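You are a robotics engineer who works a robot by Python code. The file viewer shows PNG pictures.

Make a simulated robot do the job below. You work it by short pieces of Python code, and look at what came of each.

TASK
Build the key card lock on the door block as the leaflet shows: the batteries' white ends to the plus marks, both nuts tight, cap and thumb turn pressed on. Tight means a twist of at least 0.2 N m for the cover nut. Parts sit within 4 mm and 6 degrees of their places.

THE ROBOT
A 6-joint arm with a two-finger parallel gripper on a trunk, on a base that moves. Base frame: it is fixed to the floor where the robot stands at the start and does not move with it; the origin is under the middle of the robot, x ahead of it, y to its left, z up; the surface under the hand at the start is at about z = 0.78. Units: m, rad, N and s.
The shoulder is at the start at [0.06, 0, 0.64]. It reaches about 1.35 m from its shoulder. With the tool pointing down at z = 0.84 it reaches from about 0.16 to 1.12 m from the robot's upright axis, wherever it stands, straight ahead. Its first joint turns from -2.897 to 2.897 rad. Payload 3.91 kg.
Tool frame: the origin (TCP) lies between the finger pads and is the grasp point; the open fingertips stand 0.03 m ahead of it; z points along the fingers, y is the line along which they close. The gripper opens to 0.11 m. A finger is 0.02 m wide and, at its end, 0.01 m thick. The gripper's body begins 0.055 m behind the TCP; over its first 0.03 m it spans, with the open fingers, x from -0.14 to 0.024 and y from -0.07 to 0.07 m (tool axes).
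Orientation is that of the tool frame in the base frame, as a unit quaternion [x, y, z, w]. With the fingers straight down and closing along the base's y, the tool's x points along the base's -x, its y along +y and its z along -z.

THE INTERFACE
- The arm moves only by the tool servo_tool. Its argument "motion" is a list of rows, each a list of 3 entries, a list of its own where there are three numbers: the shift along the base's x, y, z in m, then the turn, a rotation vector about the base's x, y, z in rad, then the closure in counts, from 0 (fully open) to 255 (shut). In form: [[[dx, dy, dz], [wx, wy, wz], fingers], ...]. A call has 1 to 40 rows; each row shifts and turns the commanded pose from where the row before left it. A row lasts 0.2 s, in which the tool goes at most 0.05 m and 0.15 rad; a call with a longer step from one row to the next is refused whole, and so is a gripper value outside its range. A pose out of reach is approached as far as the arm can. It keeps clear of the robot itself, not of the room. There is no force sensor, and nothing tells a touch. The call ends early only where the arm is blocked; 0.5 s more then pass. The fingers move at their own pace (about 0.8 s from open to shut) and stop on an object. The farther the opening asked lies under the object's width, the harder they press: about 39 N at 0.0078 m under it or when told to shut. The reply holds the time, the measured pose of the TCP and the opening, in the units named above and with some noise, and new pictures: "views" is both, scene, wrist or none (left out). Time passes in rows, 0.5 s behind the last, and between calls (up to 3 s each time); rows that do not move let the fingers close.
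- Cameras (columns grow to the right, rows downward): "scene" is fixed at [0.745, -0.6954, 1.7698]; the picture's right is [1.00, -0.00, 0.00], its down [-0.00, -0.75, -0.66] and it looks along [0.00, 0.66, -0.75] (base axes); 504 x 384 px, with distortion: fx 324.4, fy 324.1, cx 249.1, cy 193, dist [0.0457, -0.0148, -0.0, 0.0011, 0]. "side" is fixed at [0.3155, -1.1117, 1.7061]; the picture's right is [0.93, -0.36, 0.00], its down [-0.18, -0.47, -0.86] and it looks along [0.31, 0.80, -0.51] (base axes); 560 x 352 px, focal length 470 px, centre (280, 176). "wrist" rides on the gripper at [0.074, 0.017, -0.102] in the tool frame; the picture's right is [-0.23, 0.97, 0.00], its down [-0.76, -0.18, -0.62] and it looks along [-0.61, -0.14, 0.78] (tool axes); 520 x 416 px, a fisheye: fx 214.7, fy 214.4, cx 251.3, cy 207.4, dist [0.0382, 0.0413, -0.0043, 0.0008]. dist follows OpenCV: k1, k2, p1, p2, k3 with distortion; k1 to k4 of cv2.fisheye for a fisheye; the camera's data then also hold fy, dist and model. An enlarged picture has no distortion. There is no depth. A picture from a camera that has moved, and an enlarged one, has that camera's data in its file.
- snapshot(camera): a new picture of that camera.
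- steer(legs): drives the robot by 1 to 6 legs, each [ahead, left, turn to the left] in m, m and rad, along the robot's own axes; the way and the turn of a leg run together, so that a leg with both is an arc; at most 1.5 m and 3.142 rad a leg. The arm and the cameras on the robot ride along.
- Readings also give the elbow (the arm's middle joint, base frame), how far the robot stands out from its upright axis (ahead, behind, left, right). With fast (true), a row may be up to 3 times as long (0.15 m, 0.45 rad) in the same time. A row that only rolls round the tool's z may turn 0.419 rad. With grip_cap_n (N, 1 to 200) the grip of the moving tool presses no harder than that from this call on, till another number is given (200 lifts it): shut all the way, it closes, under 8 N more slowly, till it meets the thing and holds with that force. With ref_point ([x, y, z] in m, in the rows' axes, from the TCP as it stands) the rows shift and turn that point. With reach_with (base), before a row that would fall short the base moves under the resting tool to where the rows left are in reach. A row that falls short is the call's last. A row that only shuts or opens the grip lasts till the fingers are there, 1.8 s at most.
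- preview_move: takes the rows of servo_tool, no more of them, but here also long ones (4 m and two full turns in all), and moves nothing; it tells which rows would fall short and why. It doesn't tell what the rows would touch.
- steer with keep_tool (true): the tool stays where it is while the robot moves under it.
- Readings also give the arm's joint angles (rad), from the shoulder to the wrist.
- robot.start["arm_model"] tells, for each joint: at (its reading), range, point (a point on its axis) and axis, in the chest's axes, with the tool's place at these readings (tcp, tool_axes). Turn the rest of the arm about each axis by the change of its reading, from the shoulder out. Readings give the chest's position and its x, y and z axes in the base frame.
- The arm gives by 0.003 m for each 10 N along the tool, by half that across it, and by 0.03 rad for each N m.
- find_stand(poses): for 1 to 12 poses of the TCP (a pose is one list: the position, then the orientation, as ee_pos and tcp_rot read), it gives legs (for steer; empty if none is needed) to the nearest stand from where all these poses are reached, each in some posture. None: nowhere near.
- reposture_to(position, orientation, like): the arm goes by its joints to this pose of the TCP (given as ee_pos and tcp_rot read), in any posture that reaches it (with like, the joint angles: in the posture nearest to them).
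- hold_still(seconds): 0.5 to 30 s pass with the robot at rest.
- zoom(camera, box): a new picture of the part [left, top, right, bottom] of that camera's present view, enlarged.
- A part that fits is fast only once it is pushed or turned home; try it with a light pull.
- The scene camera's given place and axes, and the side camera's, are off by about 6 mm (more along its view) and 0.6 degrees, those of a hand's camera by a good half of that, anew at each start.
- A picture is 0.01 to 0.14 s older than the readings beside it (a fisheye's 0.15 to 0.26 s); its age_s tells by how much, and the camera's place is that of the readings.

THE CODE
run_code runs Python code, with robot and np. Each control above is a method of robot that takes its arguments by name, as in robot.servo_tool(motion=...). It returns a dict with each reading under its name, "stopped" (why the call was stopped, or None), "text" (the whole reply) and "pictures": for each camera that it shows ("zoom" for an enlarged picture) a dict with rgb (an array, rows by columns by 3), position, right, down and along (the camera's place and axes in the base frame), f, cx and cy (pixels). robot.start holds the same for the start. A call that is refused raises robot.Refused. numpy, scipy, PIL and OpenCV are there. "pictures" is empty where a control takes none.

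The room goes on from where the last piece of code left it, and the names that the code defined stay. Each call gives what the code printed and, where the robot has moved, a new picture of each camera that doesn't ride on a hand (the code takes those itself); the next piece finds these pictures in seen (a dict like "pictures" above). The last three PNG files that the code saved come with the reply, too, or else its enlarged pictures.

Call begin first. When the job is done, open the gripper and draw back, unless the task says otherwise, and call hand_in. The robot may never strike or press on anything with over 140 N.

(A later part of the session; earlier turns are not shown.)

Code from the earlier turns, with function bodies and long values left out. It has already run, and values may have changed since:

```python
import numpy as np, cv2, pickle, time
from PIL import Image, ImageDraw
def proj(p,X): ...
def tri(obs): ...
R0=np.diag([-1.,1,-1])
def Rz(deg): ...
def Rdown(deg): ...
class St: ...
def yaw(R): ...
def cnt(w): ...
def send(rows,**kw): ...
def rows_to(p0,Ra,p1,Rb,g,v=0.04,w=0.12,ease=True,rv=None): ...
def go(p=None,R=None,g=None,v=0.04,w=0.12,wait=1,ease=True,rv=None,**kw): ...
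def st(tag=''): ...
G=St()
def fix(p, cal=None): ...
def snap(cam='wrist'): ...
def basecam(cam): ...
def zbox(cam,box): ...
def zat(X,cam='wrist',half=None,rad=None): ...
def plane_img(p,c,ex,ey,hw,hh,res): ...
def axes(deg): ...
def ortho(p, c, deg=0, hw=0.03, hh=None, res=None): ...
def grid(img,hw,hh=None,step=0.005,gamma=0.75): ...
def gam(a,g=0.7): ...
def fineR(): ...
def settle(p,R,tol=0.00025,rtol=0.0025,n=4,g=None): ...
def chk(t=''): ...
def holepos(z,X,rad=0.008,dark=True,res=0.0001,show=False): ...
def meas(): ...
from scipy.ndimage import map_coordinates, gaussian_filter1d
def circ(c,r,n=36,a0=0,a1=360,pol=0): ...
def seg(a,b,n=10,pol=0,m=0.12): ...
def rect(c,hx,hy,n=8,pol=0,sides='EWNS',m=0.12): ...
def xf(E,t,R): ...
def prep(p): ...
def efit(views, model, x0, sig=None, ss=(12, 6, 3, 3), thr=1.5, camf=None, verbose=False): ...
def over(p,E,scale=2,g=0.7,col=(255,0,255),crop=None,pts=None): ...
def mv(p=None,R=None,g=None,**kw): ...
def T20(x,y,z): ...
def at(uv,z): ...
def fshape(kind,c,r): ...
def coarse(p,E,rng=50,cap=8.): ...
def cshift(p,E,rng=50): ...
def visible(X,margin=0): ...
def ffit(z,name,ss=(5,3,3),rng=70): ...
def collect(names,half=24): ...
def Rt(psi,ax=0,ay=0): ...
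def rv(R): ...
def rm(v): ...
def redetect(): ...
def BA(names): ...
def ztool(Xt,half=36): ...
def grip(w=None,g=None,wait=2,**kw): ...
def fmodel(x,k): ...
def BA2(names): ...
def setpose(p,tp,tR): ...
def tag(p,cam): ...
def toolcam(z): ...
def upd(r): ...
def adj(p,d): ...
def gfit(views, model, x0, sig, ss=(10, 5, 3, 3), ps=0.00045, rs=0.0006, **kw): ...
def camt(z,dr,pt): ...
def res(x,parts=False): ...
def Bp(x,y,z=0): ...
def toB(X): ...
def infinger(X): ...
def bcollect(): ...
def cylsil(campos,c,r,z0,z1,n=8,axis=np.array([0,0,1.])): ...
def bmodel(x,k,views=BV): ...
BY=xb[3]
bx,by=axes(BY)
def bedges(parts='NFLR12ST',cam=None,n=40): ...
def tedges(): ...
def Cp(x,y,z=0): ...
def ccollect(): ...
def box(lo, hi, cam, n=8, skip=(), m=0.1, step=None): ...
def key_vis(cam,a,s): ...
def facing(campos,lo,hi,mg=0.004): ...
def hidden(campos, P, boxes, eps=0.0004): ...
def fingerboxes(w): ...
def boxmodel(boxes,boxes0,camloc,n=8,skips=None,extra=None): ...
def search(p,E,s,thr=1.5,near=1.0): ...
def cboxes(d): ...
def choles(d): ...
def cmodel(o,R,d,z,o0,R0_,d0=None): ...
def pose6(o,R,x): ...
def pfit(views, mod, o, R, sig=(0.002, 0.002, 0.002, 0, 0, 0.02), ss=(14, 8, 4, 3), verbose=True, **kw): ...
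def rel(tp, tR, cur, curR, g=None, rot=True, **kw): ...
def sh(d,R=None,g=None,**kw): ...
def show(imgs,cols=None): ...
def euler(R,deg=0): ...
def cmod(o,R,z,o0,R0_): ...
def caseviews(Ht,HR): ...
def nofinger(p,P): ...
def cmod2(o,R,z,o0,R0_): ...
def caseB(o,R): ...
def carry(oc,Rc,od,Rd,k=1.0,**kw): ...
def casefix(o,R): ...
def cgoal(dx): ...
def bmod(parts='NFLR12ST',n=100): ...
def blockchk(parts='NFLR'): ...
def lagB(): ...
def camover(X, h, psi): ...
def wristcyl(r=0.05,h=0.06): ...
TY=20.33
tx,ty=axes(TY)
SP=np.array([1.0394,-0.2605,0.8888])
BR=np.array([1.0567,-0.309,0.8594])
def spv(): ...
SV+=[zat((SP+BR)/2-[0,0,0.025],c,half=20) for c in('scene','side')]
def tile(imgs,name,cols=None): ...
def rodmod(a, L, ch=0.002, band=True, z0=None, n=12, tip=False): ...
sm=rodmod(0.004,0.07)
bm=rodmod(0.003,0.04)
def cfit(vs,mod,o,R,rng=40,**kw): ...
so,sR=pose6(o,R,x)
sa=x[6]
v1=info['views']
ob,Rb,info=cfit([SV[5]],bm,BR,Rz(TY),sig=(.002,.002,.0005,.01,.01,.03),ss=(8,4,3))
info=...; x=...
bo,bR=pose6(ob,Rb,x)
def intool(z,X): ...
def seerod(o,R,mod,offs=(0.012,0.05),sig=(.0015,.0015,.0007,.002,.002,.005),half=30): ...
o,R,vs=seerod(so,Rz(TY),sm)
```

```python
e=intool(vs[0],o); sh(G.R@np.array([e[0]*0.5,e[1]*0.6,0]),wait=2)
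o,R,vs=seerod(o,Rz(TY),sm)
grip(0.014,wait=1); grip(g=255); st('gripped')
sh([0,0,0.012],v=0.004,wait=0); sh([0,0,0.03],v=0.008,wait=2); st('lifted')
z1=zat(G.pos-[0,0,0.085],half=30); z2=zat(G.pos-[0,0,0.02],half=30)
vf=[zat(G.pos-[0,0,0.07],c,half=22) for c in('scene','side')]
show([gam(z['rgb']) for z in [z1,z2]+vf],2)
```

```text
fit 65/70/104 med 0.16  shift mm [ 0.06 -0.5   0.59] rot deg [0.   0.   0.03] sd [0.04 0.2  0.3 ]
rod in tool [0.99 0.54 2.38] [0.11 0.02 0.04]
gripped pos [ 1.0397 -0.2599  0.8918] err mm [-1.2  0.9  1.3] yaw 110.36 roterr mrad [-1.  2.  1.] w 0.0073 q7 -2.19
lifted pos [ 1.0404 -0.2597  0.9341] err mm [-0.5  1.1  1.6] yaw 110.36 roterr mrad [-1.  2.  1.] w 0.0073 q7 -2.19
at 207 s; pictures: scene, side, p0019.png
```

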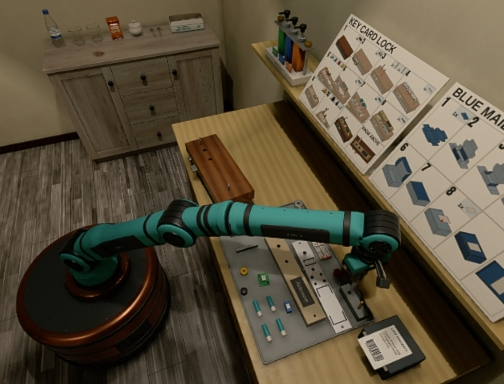

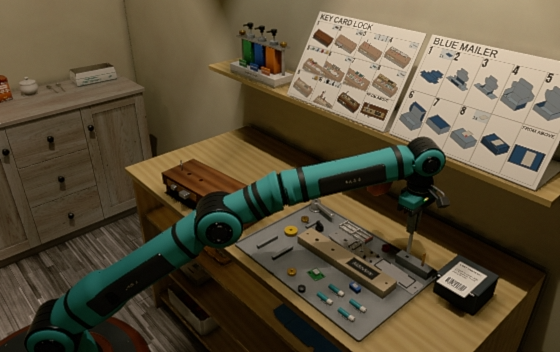

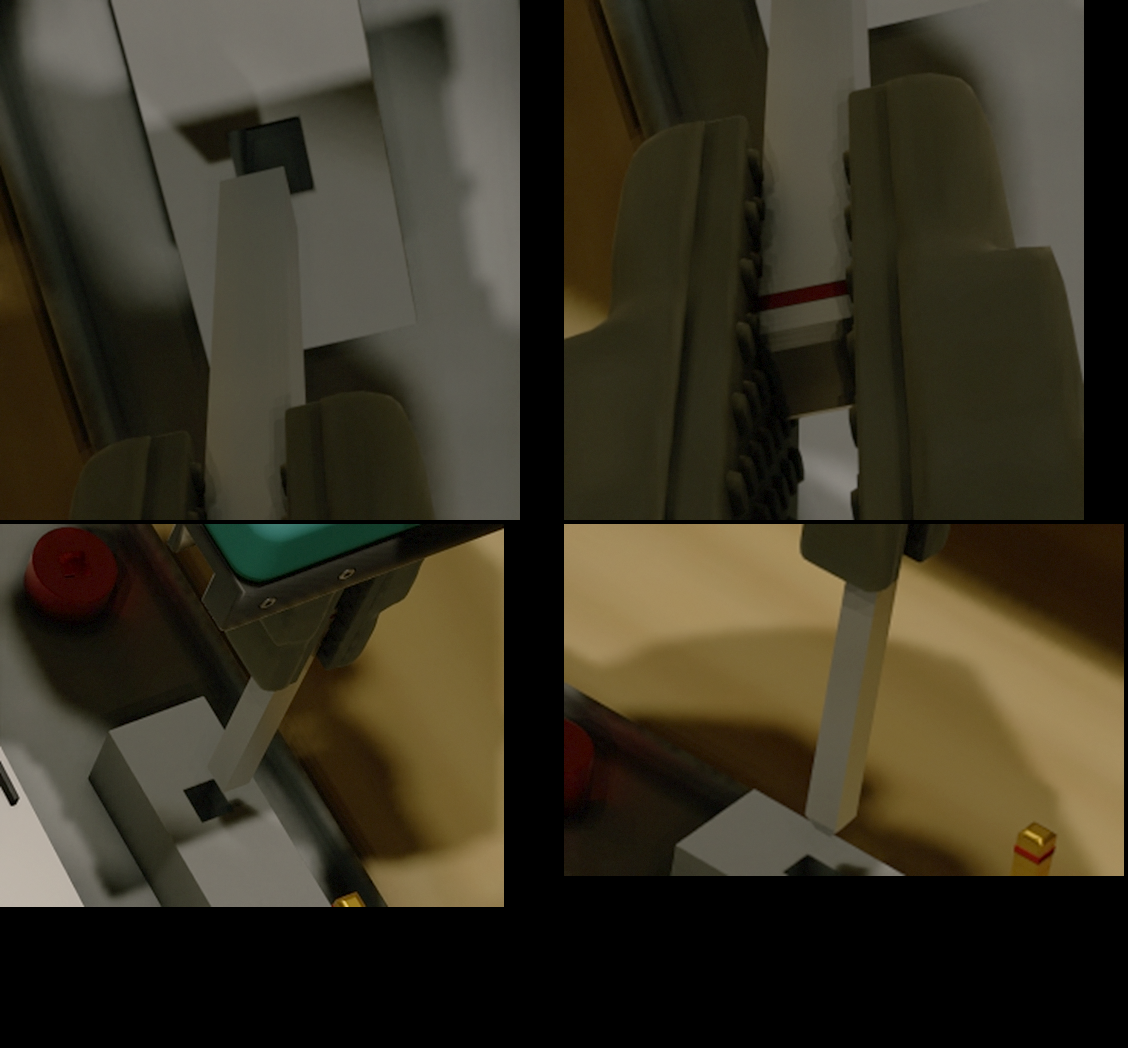

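```python
sh([0,0,0.015],v=0.01,wait=0); sh(-0.12*tx+[0,0,0.0],wait=0); sh(-0.08*tx+[0,0,0.09],wait=0)
G.off=np.array([-0.0005,0.0005,0.002])
mv(Bp(0.03,-0.15,0.175),BY+45,w=0.14,wait=0); mv(Bp(0,0,0.16),BY,wait=0); mv(Bp(0,0,0.118),BY,v=0.012,wait=3); st()
def locviews(parts='NFL12S',pts=None):
    pts=pts or [((0,0,0),25),((0,-0.064,0),25),((-0.06,0.082,0),30),((0.085,0.082,0),30),((0,0.04,0.02),25),((-0.06,-0.1,0),30),((0.085,-0.2,0),30)]
    return [zat(Bp(*q),half=h) for q,h in pts if visible(Bp(*q))]
def localize(vs,parts='NFL12S',extra=[],verbose=True,mod=None):
    mod=mod or (lambda z: bedges(parts,z['position'],200))
    _,info=gfit(vs,lambda x,k:mod(vs[k]),[0.],[1.],ss=(16,8,4,3))
    d=info['d'][0]
    if verbose: print('  loc %d/%d med %.2f corr'%(info['inl'],info['n'],info['med']),np.round(d*1000,2),'tool in B',np.round(toB(info['views'][0]['tp'])*1000,2),euler(info['views'][0]['tRe']@R0,BY))
    return info['views'],[adj(z,d) for z in extra]
vs=locviews(); rw=[zat(G.pos-[0,0,0.09],half=25),zat(G.pos-[0,0,0.02],half=30)]
vs,rw=localize(vs,extra=rw)
vf=[zat(G.pos-[0,0,0.075],c,half=22) for c in('scene','side')]
o=rw[0]['tp']+rw[0]['tRe']@[0.001,0,0.0024]; R=rw[0]['tRe']@R0
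m=rodmod(0.004,0.102,tip=True)
show([over(z,np.vstack([m(o,R,z,o,R),bedges('12S',z['position'])]),1.1) for z in rw+vf],2)
```

```text
pos [0.5395 0.3443 0.9871] err mm [-0.8 -1.   3.2] yaw 27.18 roterr mrad [6. 1. 8.] w 0.0071 q7 0.15
  loc 257/264 med 0.19 corr [-0.18  0.91 -0.5  -0.75 -0.56 -0.85] tool in B [ -0.78   0.04 119.06] [ 0.22 -0.09  0.35]
at 220 s; pictures: scene, side, p0020.png
```

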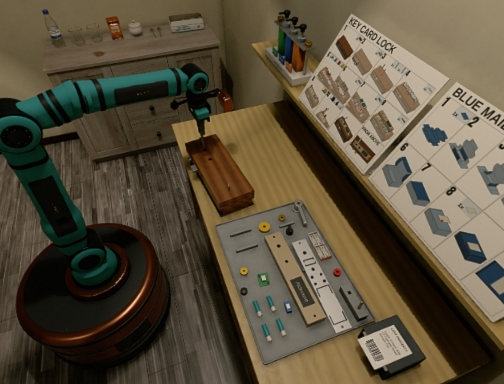

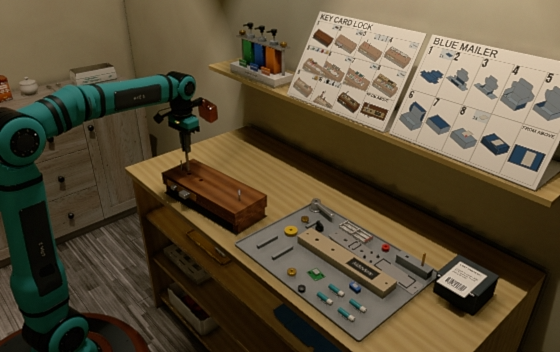

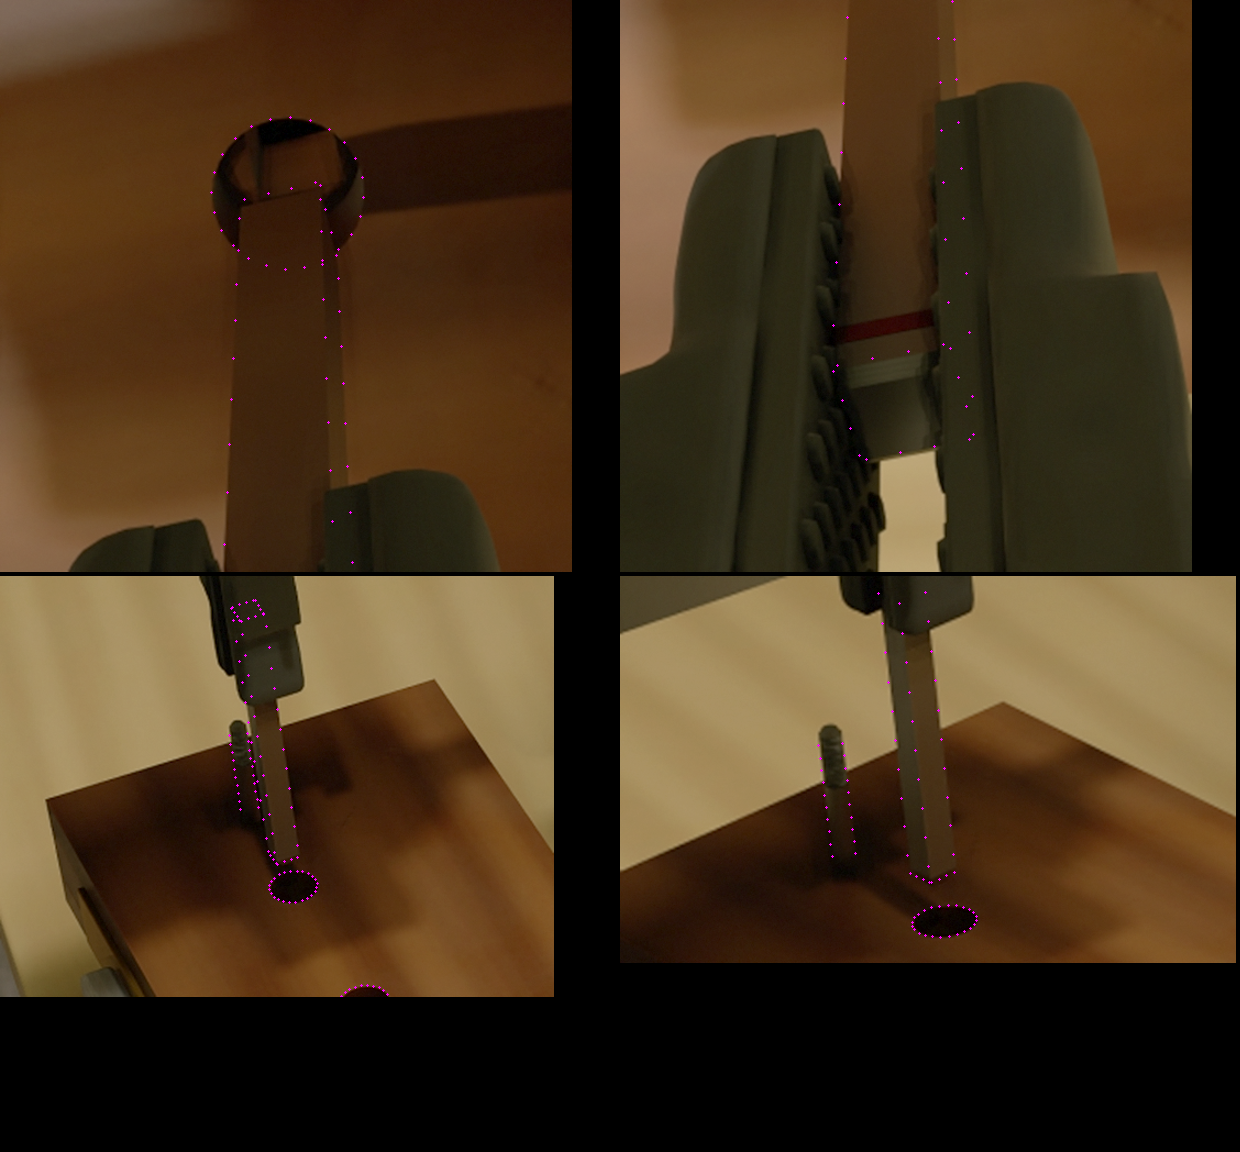

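```python
allv=rw+vf
x,info=efit(allv,lambda x,k:rodmod(0.004,x[6],tip=True,n=20)(*pose6(o,R,x),allv[k],o,R),[0]*6+[0.101],[.001]*3+[.01,.01,.01,.002],ss=(5,3,2),verbose=True); print(x*1000,info['sd']*1000)
o1,R1=pose6(o,R,x); L=x[6]; z=rw[0]
Ht=intool(z,o1); HR=z['tRe'].T@R1; print('in tool',Ht*1000,euler(HR@R0),'tip in tool',intool(z,o1-R1[:,2]*L)*1000,'tip B',toB(o1-R1[:,2]*L)*1000)
TIP=intool(z,o1-R1[:,2]*L)
def tipB(z): return toB(z['tp']+z['tRe']@TIP)
def aim(z,goal,Rg=None,k=1.0,kr=0.7,v=0.006,wait=2):
    # bring the held thing's point TIP to goal (block frame) and its axes HR to Rg
    cur=z['tp']+z['tRe']@TIP; Rc=z['tRe']@HR; Rg=Rz(BY) if Rg is None else Rg
    e=rv(Rg@Rc.T); e=np.where(np.abs(e)<0.003,0,e)*kr; dR=rm(e)
    d=(Bp(*goal)-cur); d[:2]*=k
    d=d+(z['tRe']@TIP-dR@z['tRe']@TIP)
    return sh(d,dR,v=v,wait=wait)
goal=np.array([0.00025,0.00065,-0.009])
aim(z,goal)
vs,_=localize(locviews()); print('tip err',np.round((tipB(vs[0])-goal)*1000,2))
show([over(vs[0],bedges('12S',vs[0]['position']),1.5,g=.5)])
```

```text
fit inl 139/139/336 med 0.18 px
[  0.0087  -0.0758   0.4901   1.1382  -1.4915  -1.7823 101.1399] [0.1277 0.075  0.2096 1.0488 1.6757 4.7609 0.2676]
in tool [ 1.026  -0.0695  1.9095] [-0.02 -0.11  0.1 ] tip in tool [  0.8386  -0.036  103.0493] tip B [-1.466   0.4038 16.0096]
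  loc 157/190 med 0.20 corr [-0.23  0.86 -0.44  0.02  0.57  0.66] tool in B [ 2.73  2.18 91.73] [-0.17  0.22 -0.18]
tip err [ 1.24  1.2  -2.31]
at 222 s; pictures: scene, side, p0021.png
```

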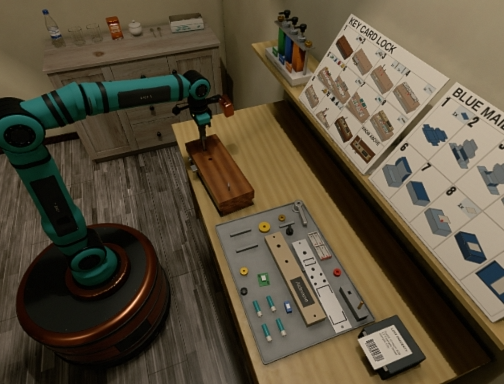

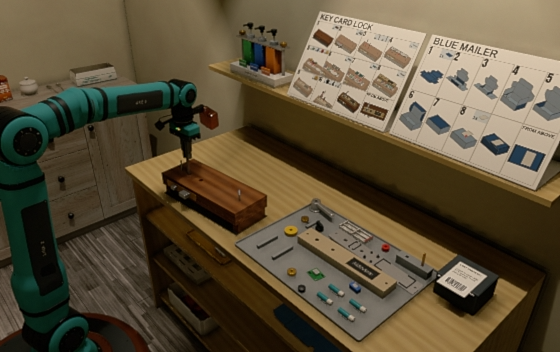

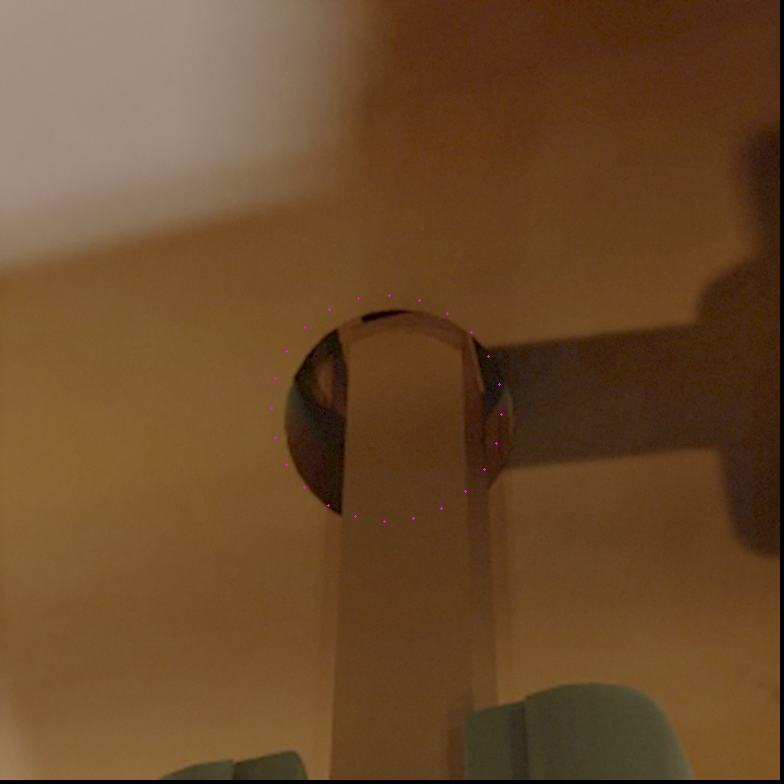

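```python
show([over(z,bedges('NFL12S',z['position'],200),0.85,g=.6) for z in vs],4); st(); print(toB(G.pos)*1000); blockchk()
```

```text
pos [0.5418 0.3489 0.9594] err mm [0.  2.2 0.5] yaw 26.49 roterr mrad [-1.  1. -1.] w 0.0071 q7 0.17
[ 3.1293  1.8568 91.5396]
  fit 643/646/1200 med 0.09  shift mm [ 0.03 -0.08  0.  ] rot deg [0. 0. 0.] sd [0.06 0.07 0.  ]
at 222 s; pictures: p0022.png
```

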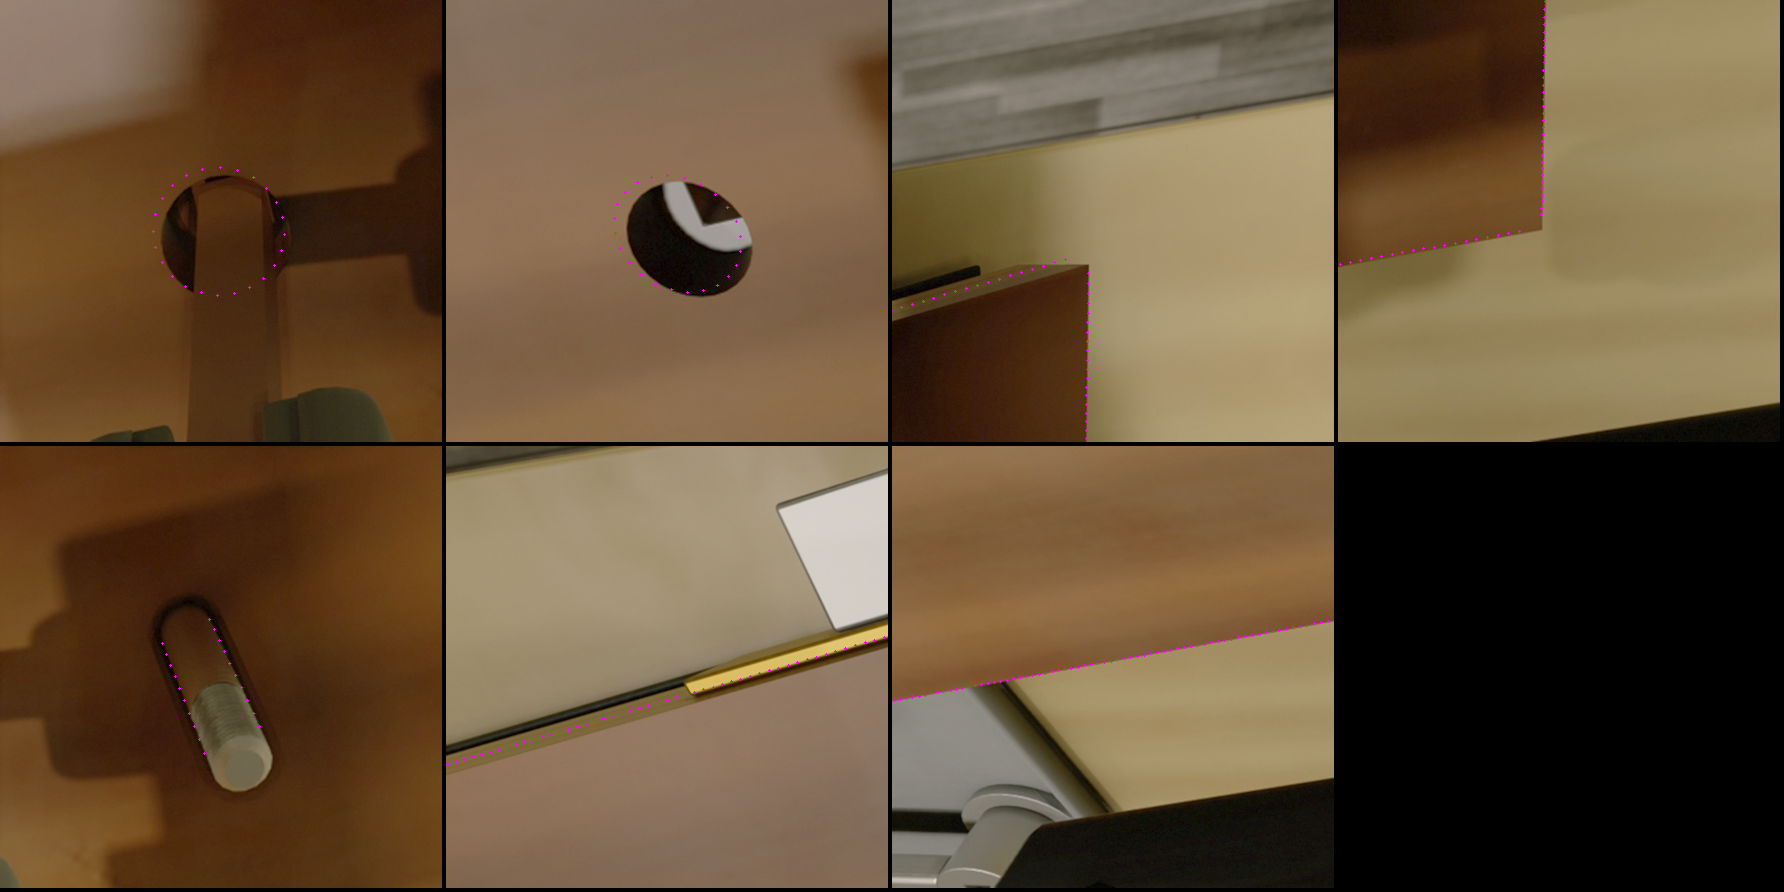

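```python
lib10=r'''
def profiles(p,E,S):
    im=prep(p); H,W=im.shape[:2]
    uv=proj(p,E[:,:3]); zc=(E[:,:3]-p['position'])@np.array(p['along'])
    ok=(uv[:,0]>3)&(uv[:,0]<W-4)&(uv[:,1]>3)&(uv[:,1]<H-4)&(zc>0.01)&nofinger(p,E[:,:3])
    if p.get('mask') is not None: ok&=p['mask'](E[:,:3])
    E=E[ok]; uv=uv[ok]
    if not len(E): return None
    t=proj(p,E[:,:3]+E[:,3:6]*1e-4)-uv; t/=np.linalg.norm(t,axis=1,keepdims=True)+1e-12; n=np.c_[-t[:,1],t[:,0]]
    ks=np.arange(-S,S+.01,0.5); prof=0
    for a in (-2,0,2):
        q=(uv+a*t)[:,None,:]+ks[None,:,None]*n[:,None,:]
        prof=prof+cv2.remap(im,q[...,0].astype(np.float32),q[...,1].astype(np.float32),cv2.INTER_LINEAR,borderMode=cv2.BORDER_REPLICATE)/3
    g=gaussian_filter1d(prof,2.0,axis=1,order=1)*2; mag=np.sqrt((g**2).mean(2)); pol=E[:,6:7]
    mag=np.where((pol==0)|(np.sign(g.sum(2))==pol),mag,0)
    mag=np.sqrt(np.clip(mag-0.5,0,8))
    J=np.stack([((proj(p,E[:,:3]+1e-4*np.eye(3)[a])-uv)*n).sum(1)*1e4 for a in range(3)],1)
    return mag,J
def gridinit(views,Es,rng=(0.003,0.003,0.003),step=0.00025,S=70):
    P=[profiles(p,E,S) for p,E in zip(views,Es)]; P=[a for a in P if a is not None]
    mag=np.vstack([a[0] for a in P]); J=np.vstack([a[1] for a in P])
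    from scipy.ndimage import maximum_filter1d
    mag=gaussian_filter1d(maximum_filter1d(mag,3,axis=1),1.5,axis=1)
    ax=[np.arange(-r,r+1e-9,step) if r>0 else np.zeros(1) for r in rng]; T=np.stack(np.meshgrid(*ax,indexing='ij'),-1).reshape(-1,3); sc=np.zeros(len(T))
    for m,j in zip(mag,J): sc+=m[np.clip(np.round((T@j+S)*2).astype(int),0,len(m)-1)]
    return T[sc.argmax()]
def localize(vs,parts='NFL12S',extra=[],verbose=True,mod=None):
    mod=mod or (lambda z: bedges(parts,z['position'],200))
    t=-gridinit(vs,[mod(z) for z in vs],rng=(0.0035,)*3); vs=[adj(z,t) for z in vs]
    _,info=gfit(vs,lambda x,k:mod(vs[k]),[0.],[1.],ss=(6,4,3),rs=0.0008)
    d=info['d'][0].copy(); d[:3]+=t
    if verbose: print('  loc %d/%d med %.2f corr'%(info['inl'],info['n'],info['med']),np.round(d*1000,2),'tool in B',np.round(toB(info['views'][0]['tp'])*1000,2),euler(info['views'][0]['tRe']@R0,BY))
    return info['views'],[adj(z,d) for z in extra]
def cfit(vs,mod,o,R,rng=(0.003,0.003,0.002),ss=(6,4,3),**kw):
    o=o+gridinit(vs,[mod(o,R,z,o,R) for z in vs],rng); return pfit(vs,mod,o,R,ss=ss,**kw)
'''
open('lib10.py','w').write(lib10); exec(lib10)
t0=time.time(); vs,_=localize(locviews()); print('tip err',np.round((tipB(vs[0])-goal)*1000,2),time.time()-t0)
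show([over(z,bedges('NFL12S',z['position'],200),0.85,g=.6) for z in vs[:4]],4)
```

```text
loc 246/256 med 0.17 corr [-1.55 -0.1   1.15 -1.57 -0.37  0.5 ] tool in B [ 1.12  1.91 93.33] [-0.27  0.22 -0.19]
tip err [-0.35  0.74 -0.72] 12.038373231887817
at 222 s; pictures: p0023.png
```

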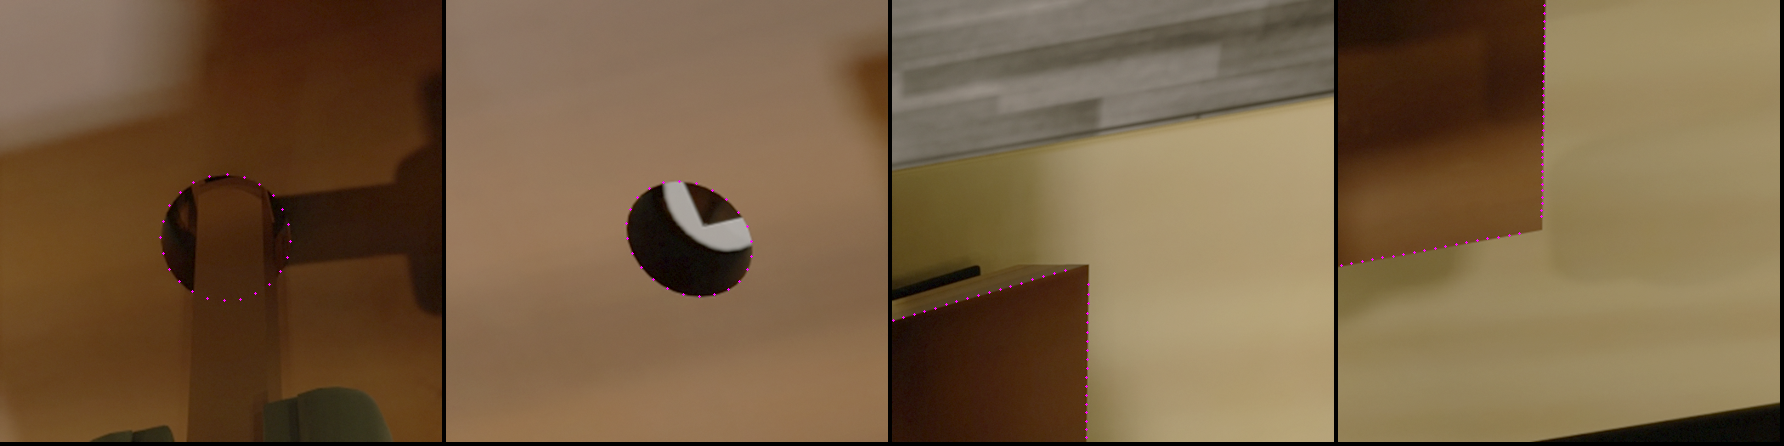

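```python
def fix_tip(goal,**kw):
    vs,_=localize(locviews(),**kw); print('tip',np.round(tipB(vs[0])*1000,2),'err xy',np.round((tipB(vs[0])-goal)[:2]*1000,2),'cmd z',round(toB(G.cp)[2]*1000,1)); return vs
sh(0.0002*bx-0.0005*by+[0,0,-0.001],wait=0); sh([0,0,-0.008],v=0.002,wait=2)
vs=fix_tip(goal)
show([over(z,bedges('NFL12S',z['position'],200),0.85,g=.6) for z in vs[:4]],4)
```

```text
loc 243/254 med 0.16 corr [-0.02  0.32  0.45 -1.46 -0.95 -1.32] tool in B [ 1.74  2.32 84.99] [-0.52  0.12 -0.16]
tip [  0.68   1.35 -18.06] err xy [0.43 0.7 ] cmd z 82.0
at 225 s; pictures: scene, side, p0024.png
```

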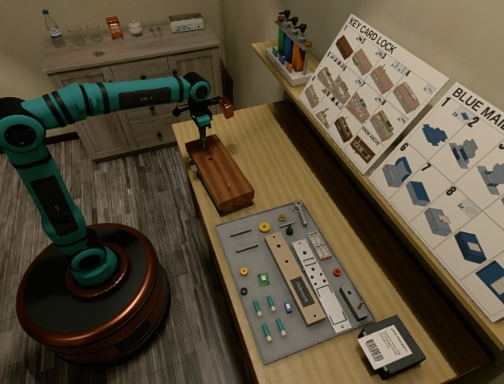

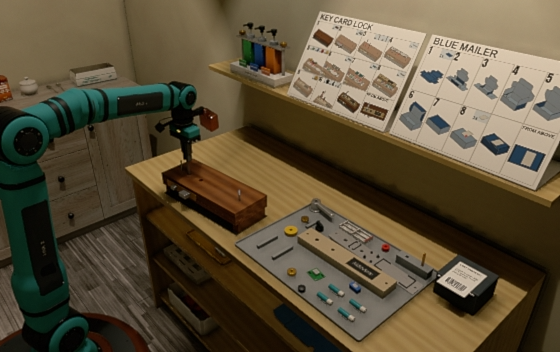

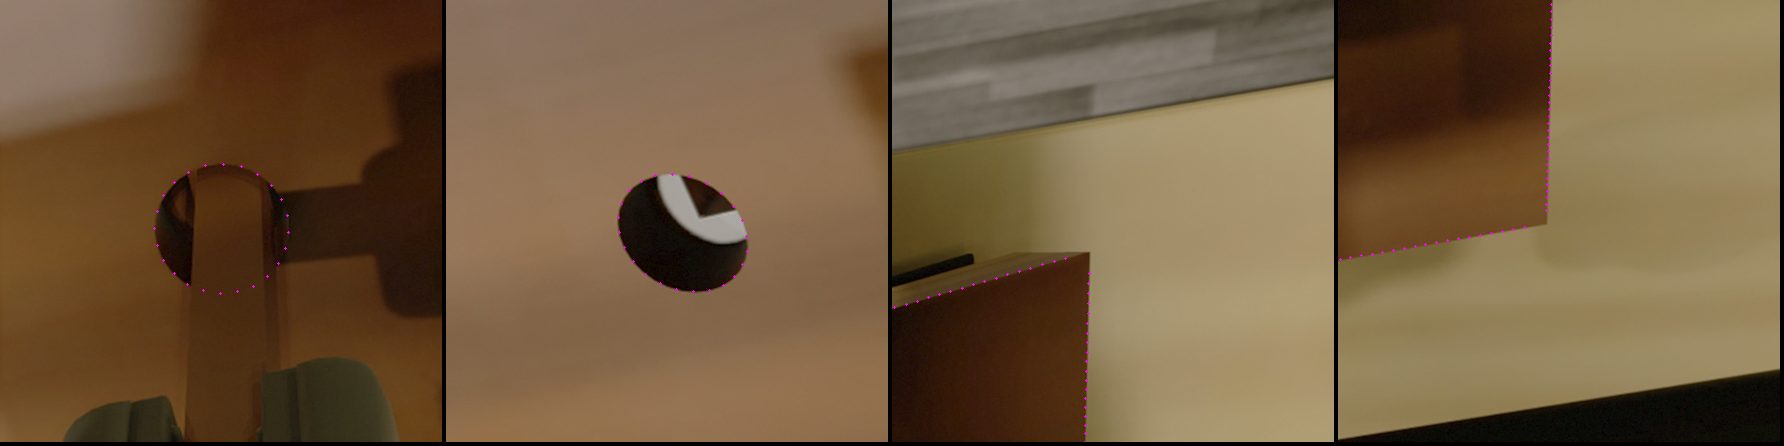

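```python
def quickloc(pts=None,parts='NFL12S',**kw):
    pts=pts or [((0,-0.064,0),25),((-0.06,0.082,0),30),((0.085,0.082,0),30),((0,0.04,0.02),25)]
    return localize(locviews(pts=pts),parts=parts,**kw)[0][0]
sh(-0.0009*by-0.0003*bx+[0,0,-0.003],v=0.002,wait=0); sh([0,0,-0.008],v=0.002,wait=1)
z=quickloc(); print('tip',np.round(tipB(z)*1000,2),'lag',round((toB(z['tp'])-toB(G.cp))[2]*1000,1))
for i in range(5):
    sh([0,0,-0.003],v=0.0015,wait=1); z=quickloc(verbose=False); lag=(toB(z['tp'])-toB(G.cp))[2]*1000; print('tip',np.round(tipB(z)*1000,2),'lag',round(lag,1),euler(z['tRe']@R0,BY))
    if lag>4.6: break
zz=toolcam(zat(G.pos-[0,0,0.02],half=30)); o=Ht; R=HR
show([over(zz,m(o,R,zz,o,R),1.2)]+[gam(zat(Bp(0,0,0.03),'side',half=25)['rgb'])])
```

```text
loc 119/120 med 0.29 corr [ 0.36  0.27  0.53 -0.88  1.55 -0.63] tool in B [ 1.67  1.22 73.95] [-0.23  0.21 -0.19]
tip [  0.45   0.78 -29.09] lag 3.0
tip [  0.37   0.77 -29.18] lag 5.9 [-0.21  0.13 -0.18]
at 228 s; pictures: scene, side, p0025.png
```

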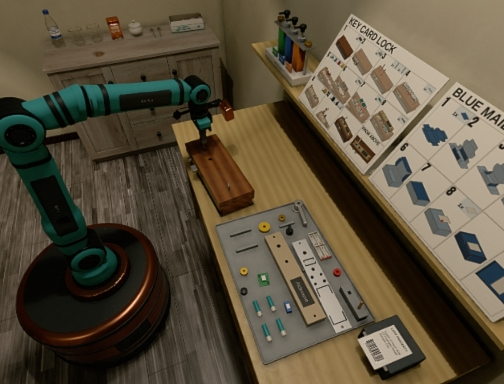

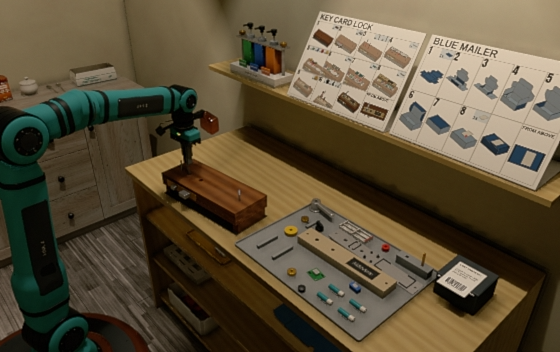

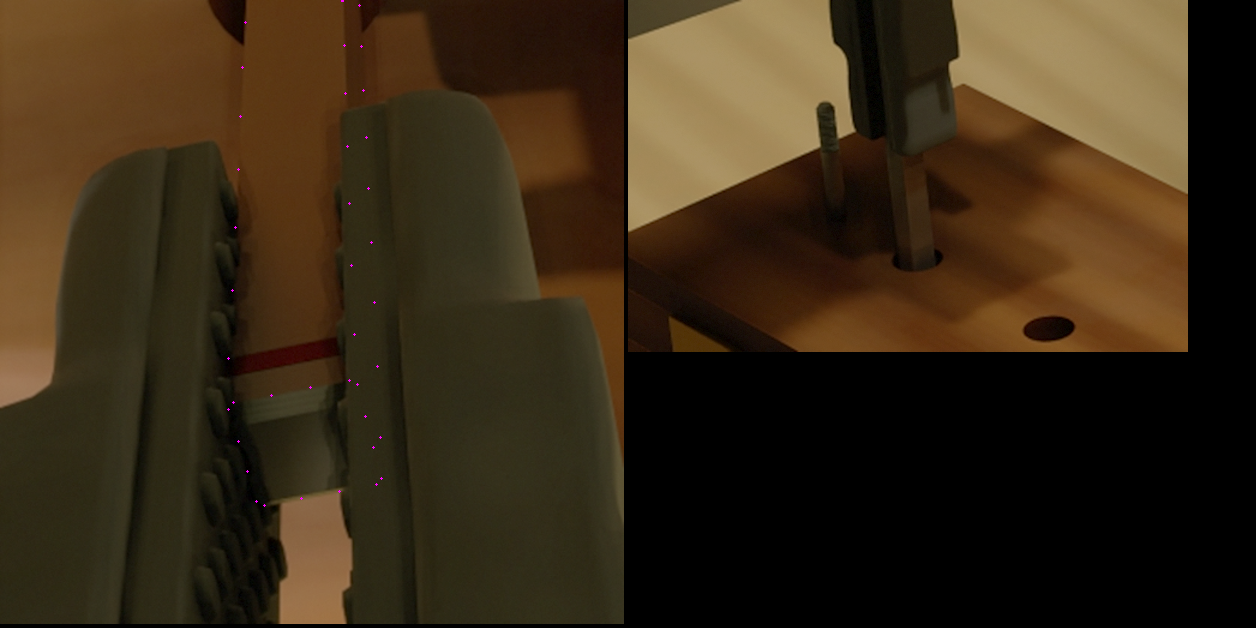

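```python
sh([0,0,0.0025],wait=0); grip(0.024); sh([0,0,0.045],v=0.012,wait=0); sh([0,0,0.03],wait=0)
mv([0.80,-0.12,1.02],BY+45,w=0.14,wait=0); G.off=np.array([0,0.001,0.0015])
BR=np.array([1.059,-0.3087,0.857])
mv(BR-0.08*tx+[0,0,0.07],TY+90,wait=0); mv(BR+[0,0,0.047],TY+90,v=0.02,wait=2); st()
bm=rodmod(0.003,0.04)
def seerod(o,R,mod,offs=(0.012,0.05),sig=(.0015,.0015,.001,.003,.003,.02),half=30,rng=(0.003,0.003,0.003)):
    vs=[zat(o-R[:,2]*d,half=half) for d in offs]
    o,R,info=cfit(vs,mod,o,R,rng=rng,sig=sig); print('rod in tool',np.round(intool(vs[0],o)*1000,2),np.round(np.degrees(rv(vs[0]['tRe'].T@R@Rz(90)@R0)),2)); return o,R,vs
o,R,vs=seerod(BR,Rz(TY),bm,offs=(0.02,),half=22); print(o)
show([over(z,bm(o,R,z,o,R),1) for z in vs]+[gam(zat(Bp(0,0,0.03),'side',half=25)['rgb'])])
```

```text
pos [ 1.0585 -0.3095  0.9058] err mm [-0.5  0.2  3.3] yaw 110.20 roterr mrad [-3.  2. -2.] w 0.0242 q7 -2.23
  fit 47/51/52 med 0.13  shift mm [-0.    0.1  -0.02] rot deg [-0.01 -0.03 -0.3 ] sd [0.05 0.31 0.62]
rod in tool [-1.31  0.51 46.92] [ 0.3  -0.05  0.23]
[ 1.0582 -0.3084  0.8587]
at 241 s; pictures: scene, side, p0026.png
```

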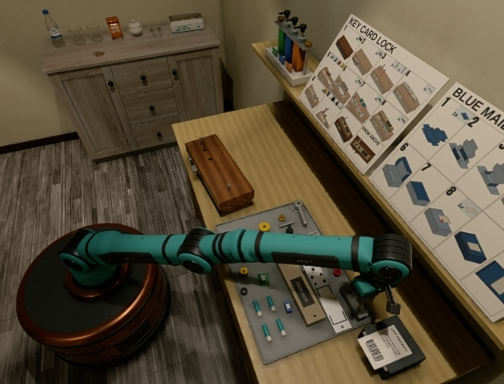

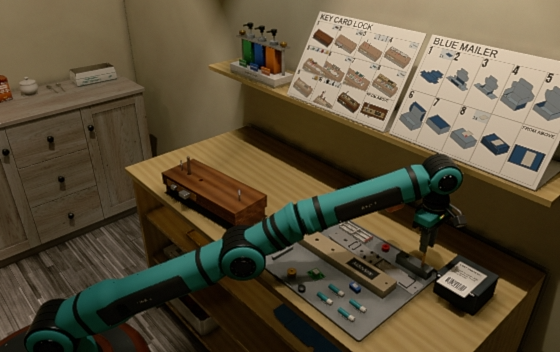

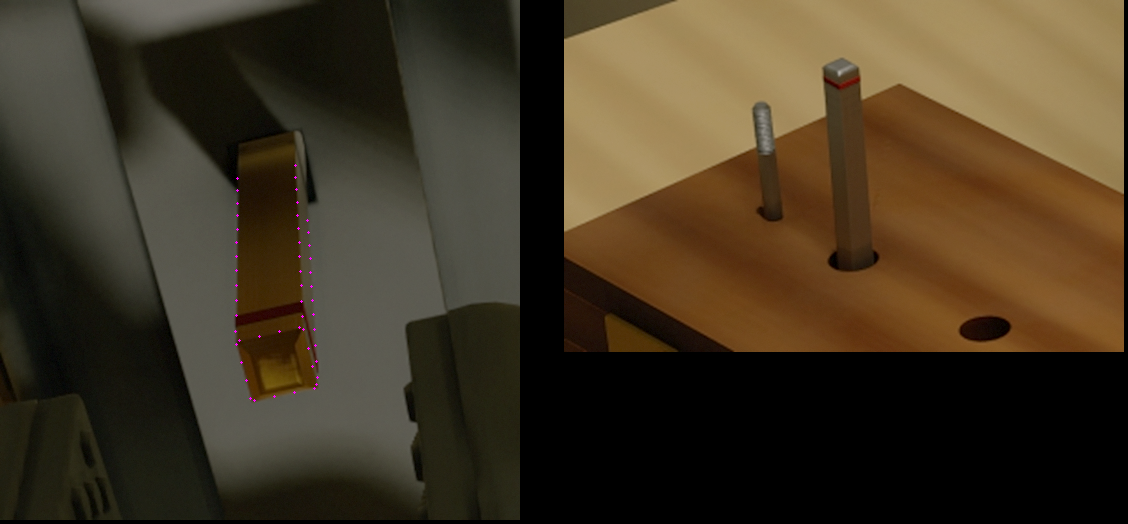

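```python
print(G.r['elbow'])
rel(o+[0,0,0.005],Rdown(TY+90),vs[0]['tp'],vs[0]['tRe'],v=0.012,wait=2); st(); print(G.r['elbow'])
for i in range(3):
    o,R,vs=seerod(o,Rz(TY),bm,offs=(0.02,),half=26); e=intool(vs[0],o)
    if abs(e[1])<0.0007 and abs(e[0])<0.002: break
    sh(G.R@np.array([e[0]*0.5,e[1]*0.6,0]),wait=2)
im0=over(vs[0],bm(o,R,vs[0],o,R),1)
if abs(e[1])<0.001:
    grip(0.011,wait=1); grip(g=255); st('gripped')
    sh([0,0,0.012],v=0.004,wait=0); sh([0,0,0.035],v=0.008,wait=2); st('lifted')
show([im0,gam(zat(G.pos-[0,0,0.05],half=36)['rgb']),gam(zat(G.pos-[0,0,0.06],'side',half=22)['rgb'])])
```

```text
[0.5742, -0.1597, 0.894]
 pos [ 1.0569 -0.3069  0.861 ] err mm [-1.   1.9  0.4] yaw 110.36 roterr mrad [-4.  3. -1.] w 0.0242 q7 -2.22
[0.5328, -0.1443, 0.968]
  fit 44/51/52 med 0.31  shift mm [-0.03  0.06  0.02] rot deg [-0.02 -0.08 -0.83] sd [0.04 0.31 0.45]
rod in tool [ 2.43 -1.1   2.1 ] [ 0.12 -0.09  0.76]
  fit 46/51/52 med 0.32  shift mm [ 0.04 -0.08  0.27] rot deg [-0.03 -0.05 -0.83] sd [0.05 0.31 0.45]
rod in tool [ 0.49 -0.67  2.6 ] [ 0.02 -0.13  0.81]
gripped pos [ 1.056  -0.3083  0.8627] err mm [-2.9  1.4  2.1] yaw 110.36 roterr mrad [-4.  5. -1.] w 0.0051 q7 -2.23
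lifted pos [ 1.0576 -0.3093  0.9097] err mm [-1.3  0.4  2.1] yaw 110.36 roterr mrad [-2.  6. -1.] w 0.0051 q7 -2.23
at 249 s; pictures: scene, side, p0027.png
```

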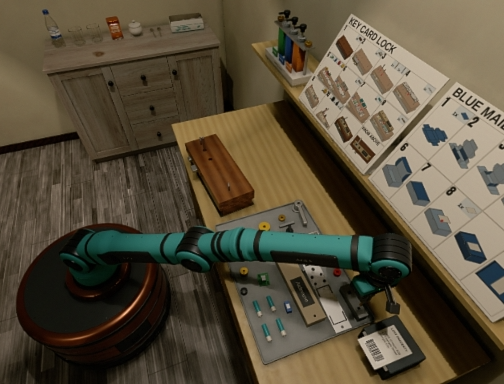

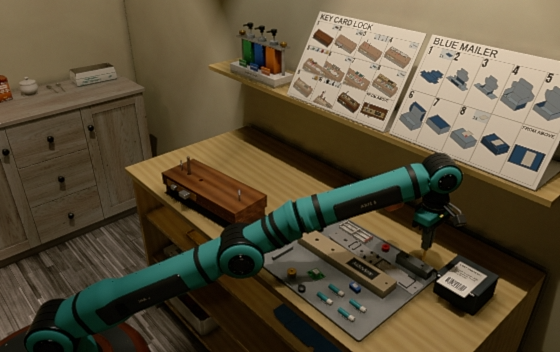

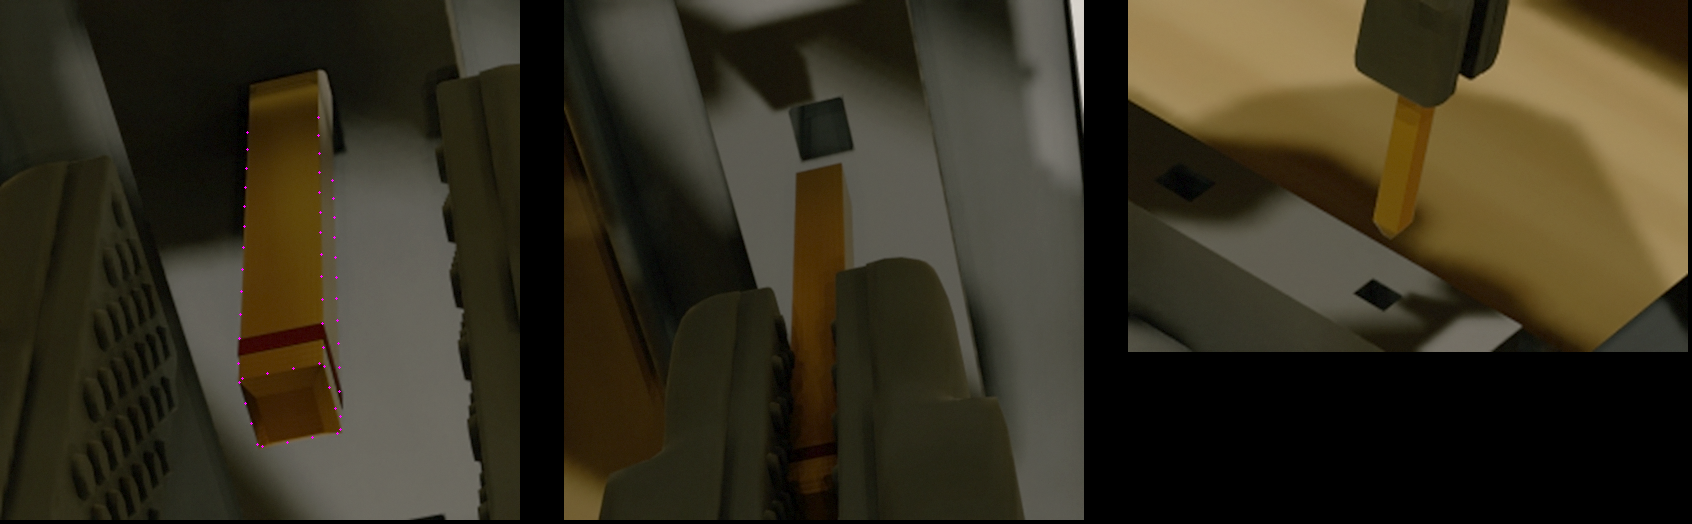

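```python
sh(-0.12*tx+[0,0,0.02],wait=0); sh(-0.08*tx+[0,0,0.10],wait=0)
G.off=np.array([-0.0005,0.0005,0.002])
mv(Bp(0.03,-0.17,0.16),BY+45,w=0.14,wait=0); mv(Bp(0,-0.064,0.14),BY,wait=0); mv(Bp(0,-0.064,0.088),BY,v=0.012,wait=3); st()
P2=[((0,-0.064,0),25),((-0.06,0.082,0),30),((0.085,0.082,0),30),((0,0.04,0.02),25),((-0.06,-0.14,0),30),((0.085,-0.27,0),30),((0,-0.256,0.02),25),((0,0,0),25)]
vs=locviews(pts=P2); rw=[zat(G.pos-[0,0,0.06],half=25),zat(G.pos-[0,0,0.02],half=30)]
vs,rw=localize(vs,'NFLR12ST',extra=rw)
vf=[zat(G.pos-[0,0,0.06],c,half=22) for c in('scene','side')]
o=rw[0]['tp']+rw[0]['tRe']@[0.0005,0,0.0026]; R=rw[0]['tRe']@R0
allv=rw+vf
x,info=efit(allv,lambda x,k:rodmod(0.003,x[6],tip=True,n=20)(*pose6(o,R,x),allv[k],o,R),[0]*6+[0.071],[.001]*3+[.01,.01,.01,.002],ss=(8,5,3,2),verbose=True); print(x*1000,info['sd']*1000)
o1,R1=pose6(o,R,x); L=x[6]; z=rw[0]
Ht=intool(z,o1); HR=z['tRe'].T@R1; TIP=intool(z,o1-R1[:,2]*L); print('in tool',Ht*1000,euler(HR@R0),'tip in tool',TIP*1000,'tip B',tipB(z)*1000)
m=rodmod(0.003,L,tip=True)
show([over(z,np.vstack([m(o1,R1,z,o1,R1),bedges('12S',z['position'])]),0.85) for z in rw+vf],4)
```

```text
pos [0.5669 0.2891 0.9546] err mm [-2.2  0.9  0.7] yaw 27.07 roterr mrad [8. 2. 7.] w 0.0051 q7 0.04
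  loc 370/378 med 0.29 corr [-1.    0.4   0.88  0.53 -0.54 -1.01] tool in B [ -2.42 -62.59  87.69] [ 0.37 -0.06  0.32]
fit inl 103/114/336 med 0.19 px
[ 0.9344  0.3267 -0.1011  0.822  -1.6451  1.6643 71.4128] [0.2271 0.1207 0.8951 2.1238 3.8974 6.5187 0.9045]
in tool [-0.4807 -0.1341  2.7013] [ 0.  -0.1 -0.1] tip in tool [-0.6112 -0.135  74.114 ] tip B [ -1.7266 -62.2459  13.5815]
at 263 s; pictures: scene, side, p0028.png
```

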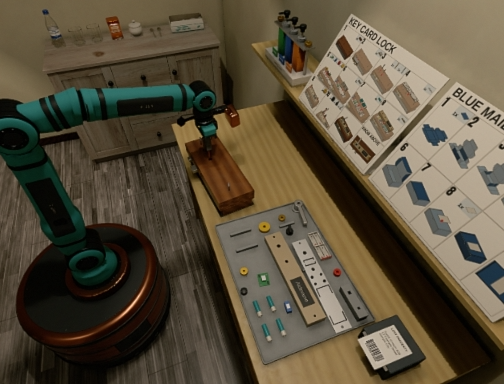

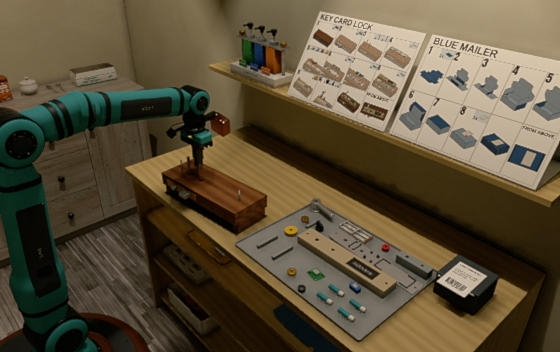

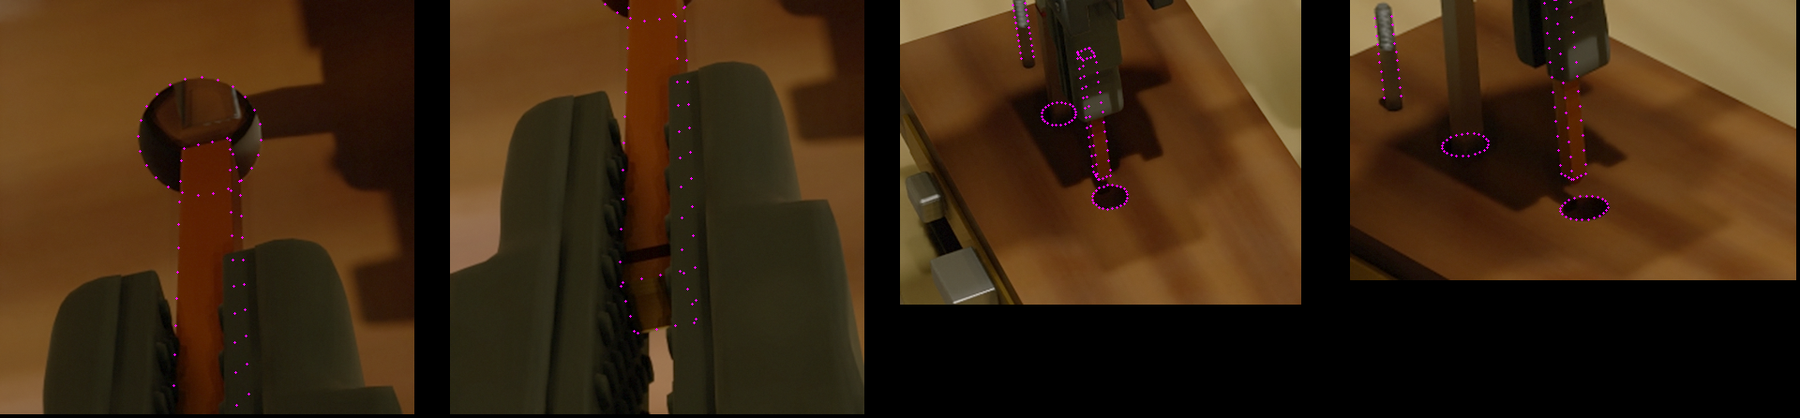

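```python
P2=[((-0.06,0.082,0),30),((0,0.04,0.02),25),((-0.06,-0.14,0),30),((0.085,-0.27,0),30),((0,-0.256,0.02),25),((0,-0.064,0),25)]
def ql(**kw): return quickloc(P2,'NFLR2ST',**kw)
def align(z,goal,tol=0.0005,n=4,loc=None,k=0.65):
    loc=loc or ql
    for i in range(n):
        e=tipB(z)-goal; print('   err',np.round(e*1000,2),euler(z['tRe']@HR,BY))
        if np.abs(e[:2]).max()<tol: break
        g=np.array(goal,float); g[2]=tipB(z)[2]-0.0002
        aim(z,g,k=k,kr=0.0); z=loc(verbose=False)
    else: print('   err',np.round((tipB(z)-goal)*1000,2))
    return z
goal=np.array([0.00025,-0.064+0.00065,-0.007])
aim(z,goal,k=0.85); z=ql(); z=align(z,goal)
show([over(z,bedges('NFL12S',z['position'],200),0.6,g=.6)])
```

```text
loc 220/235 med 0.17 corr [ 0.02  1.09  0.71 -0.05  1.82 -0.23] tool in B [ -1.07 -61.97  67.28] [-0.13  0.33 -0.2 ]
   err [-1.14  1.08  0.17] [-0.13  0.22 -0.11]
   err [-0.03  0.48 -0.2 ] [-0.1   0.19 -0.1 ]
at 265 s; pictures: scene, side, p0029.png
```

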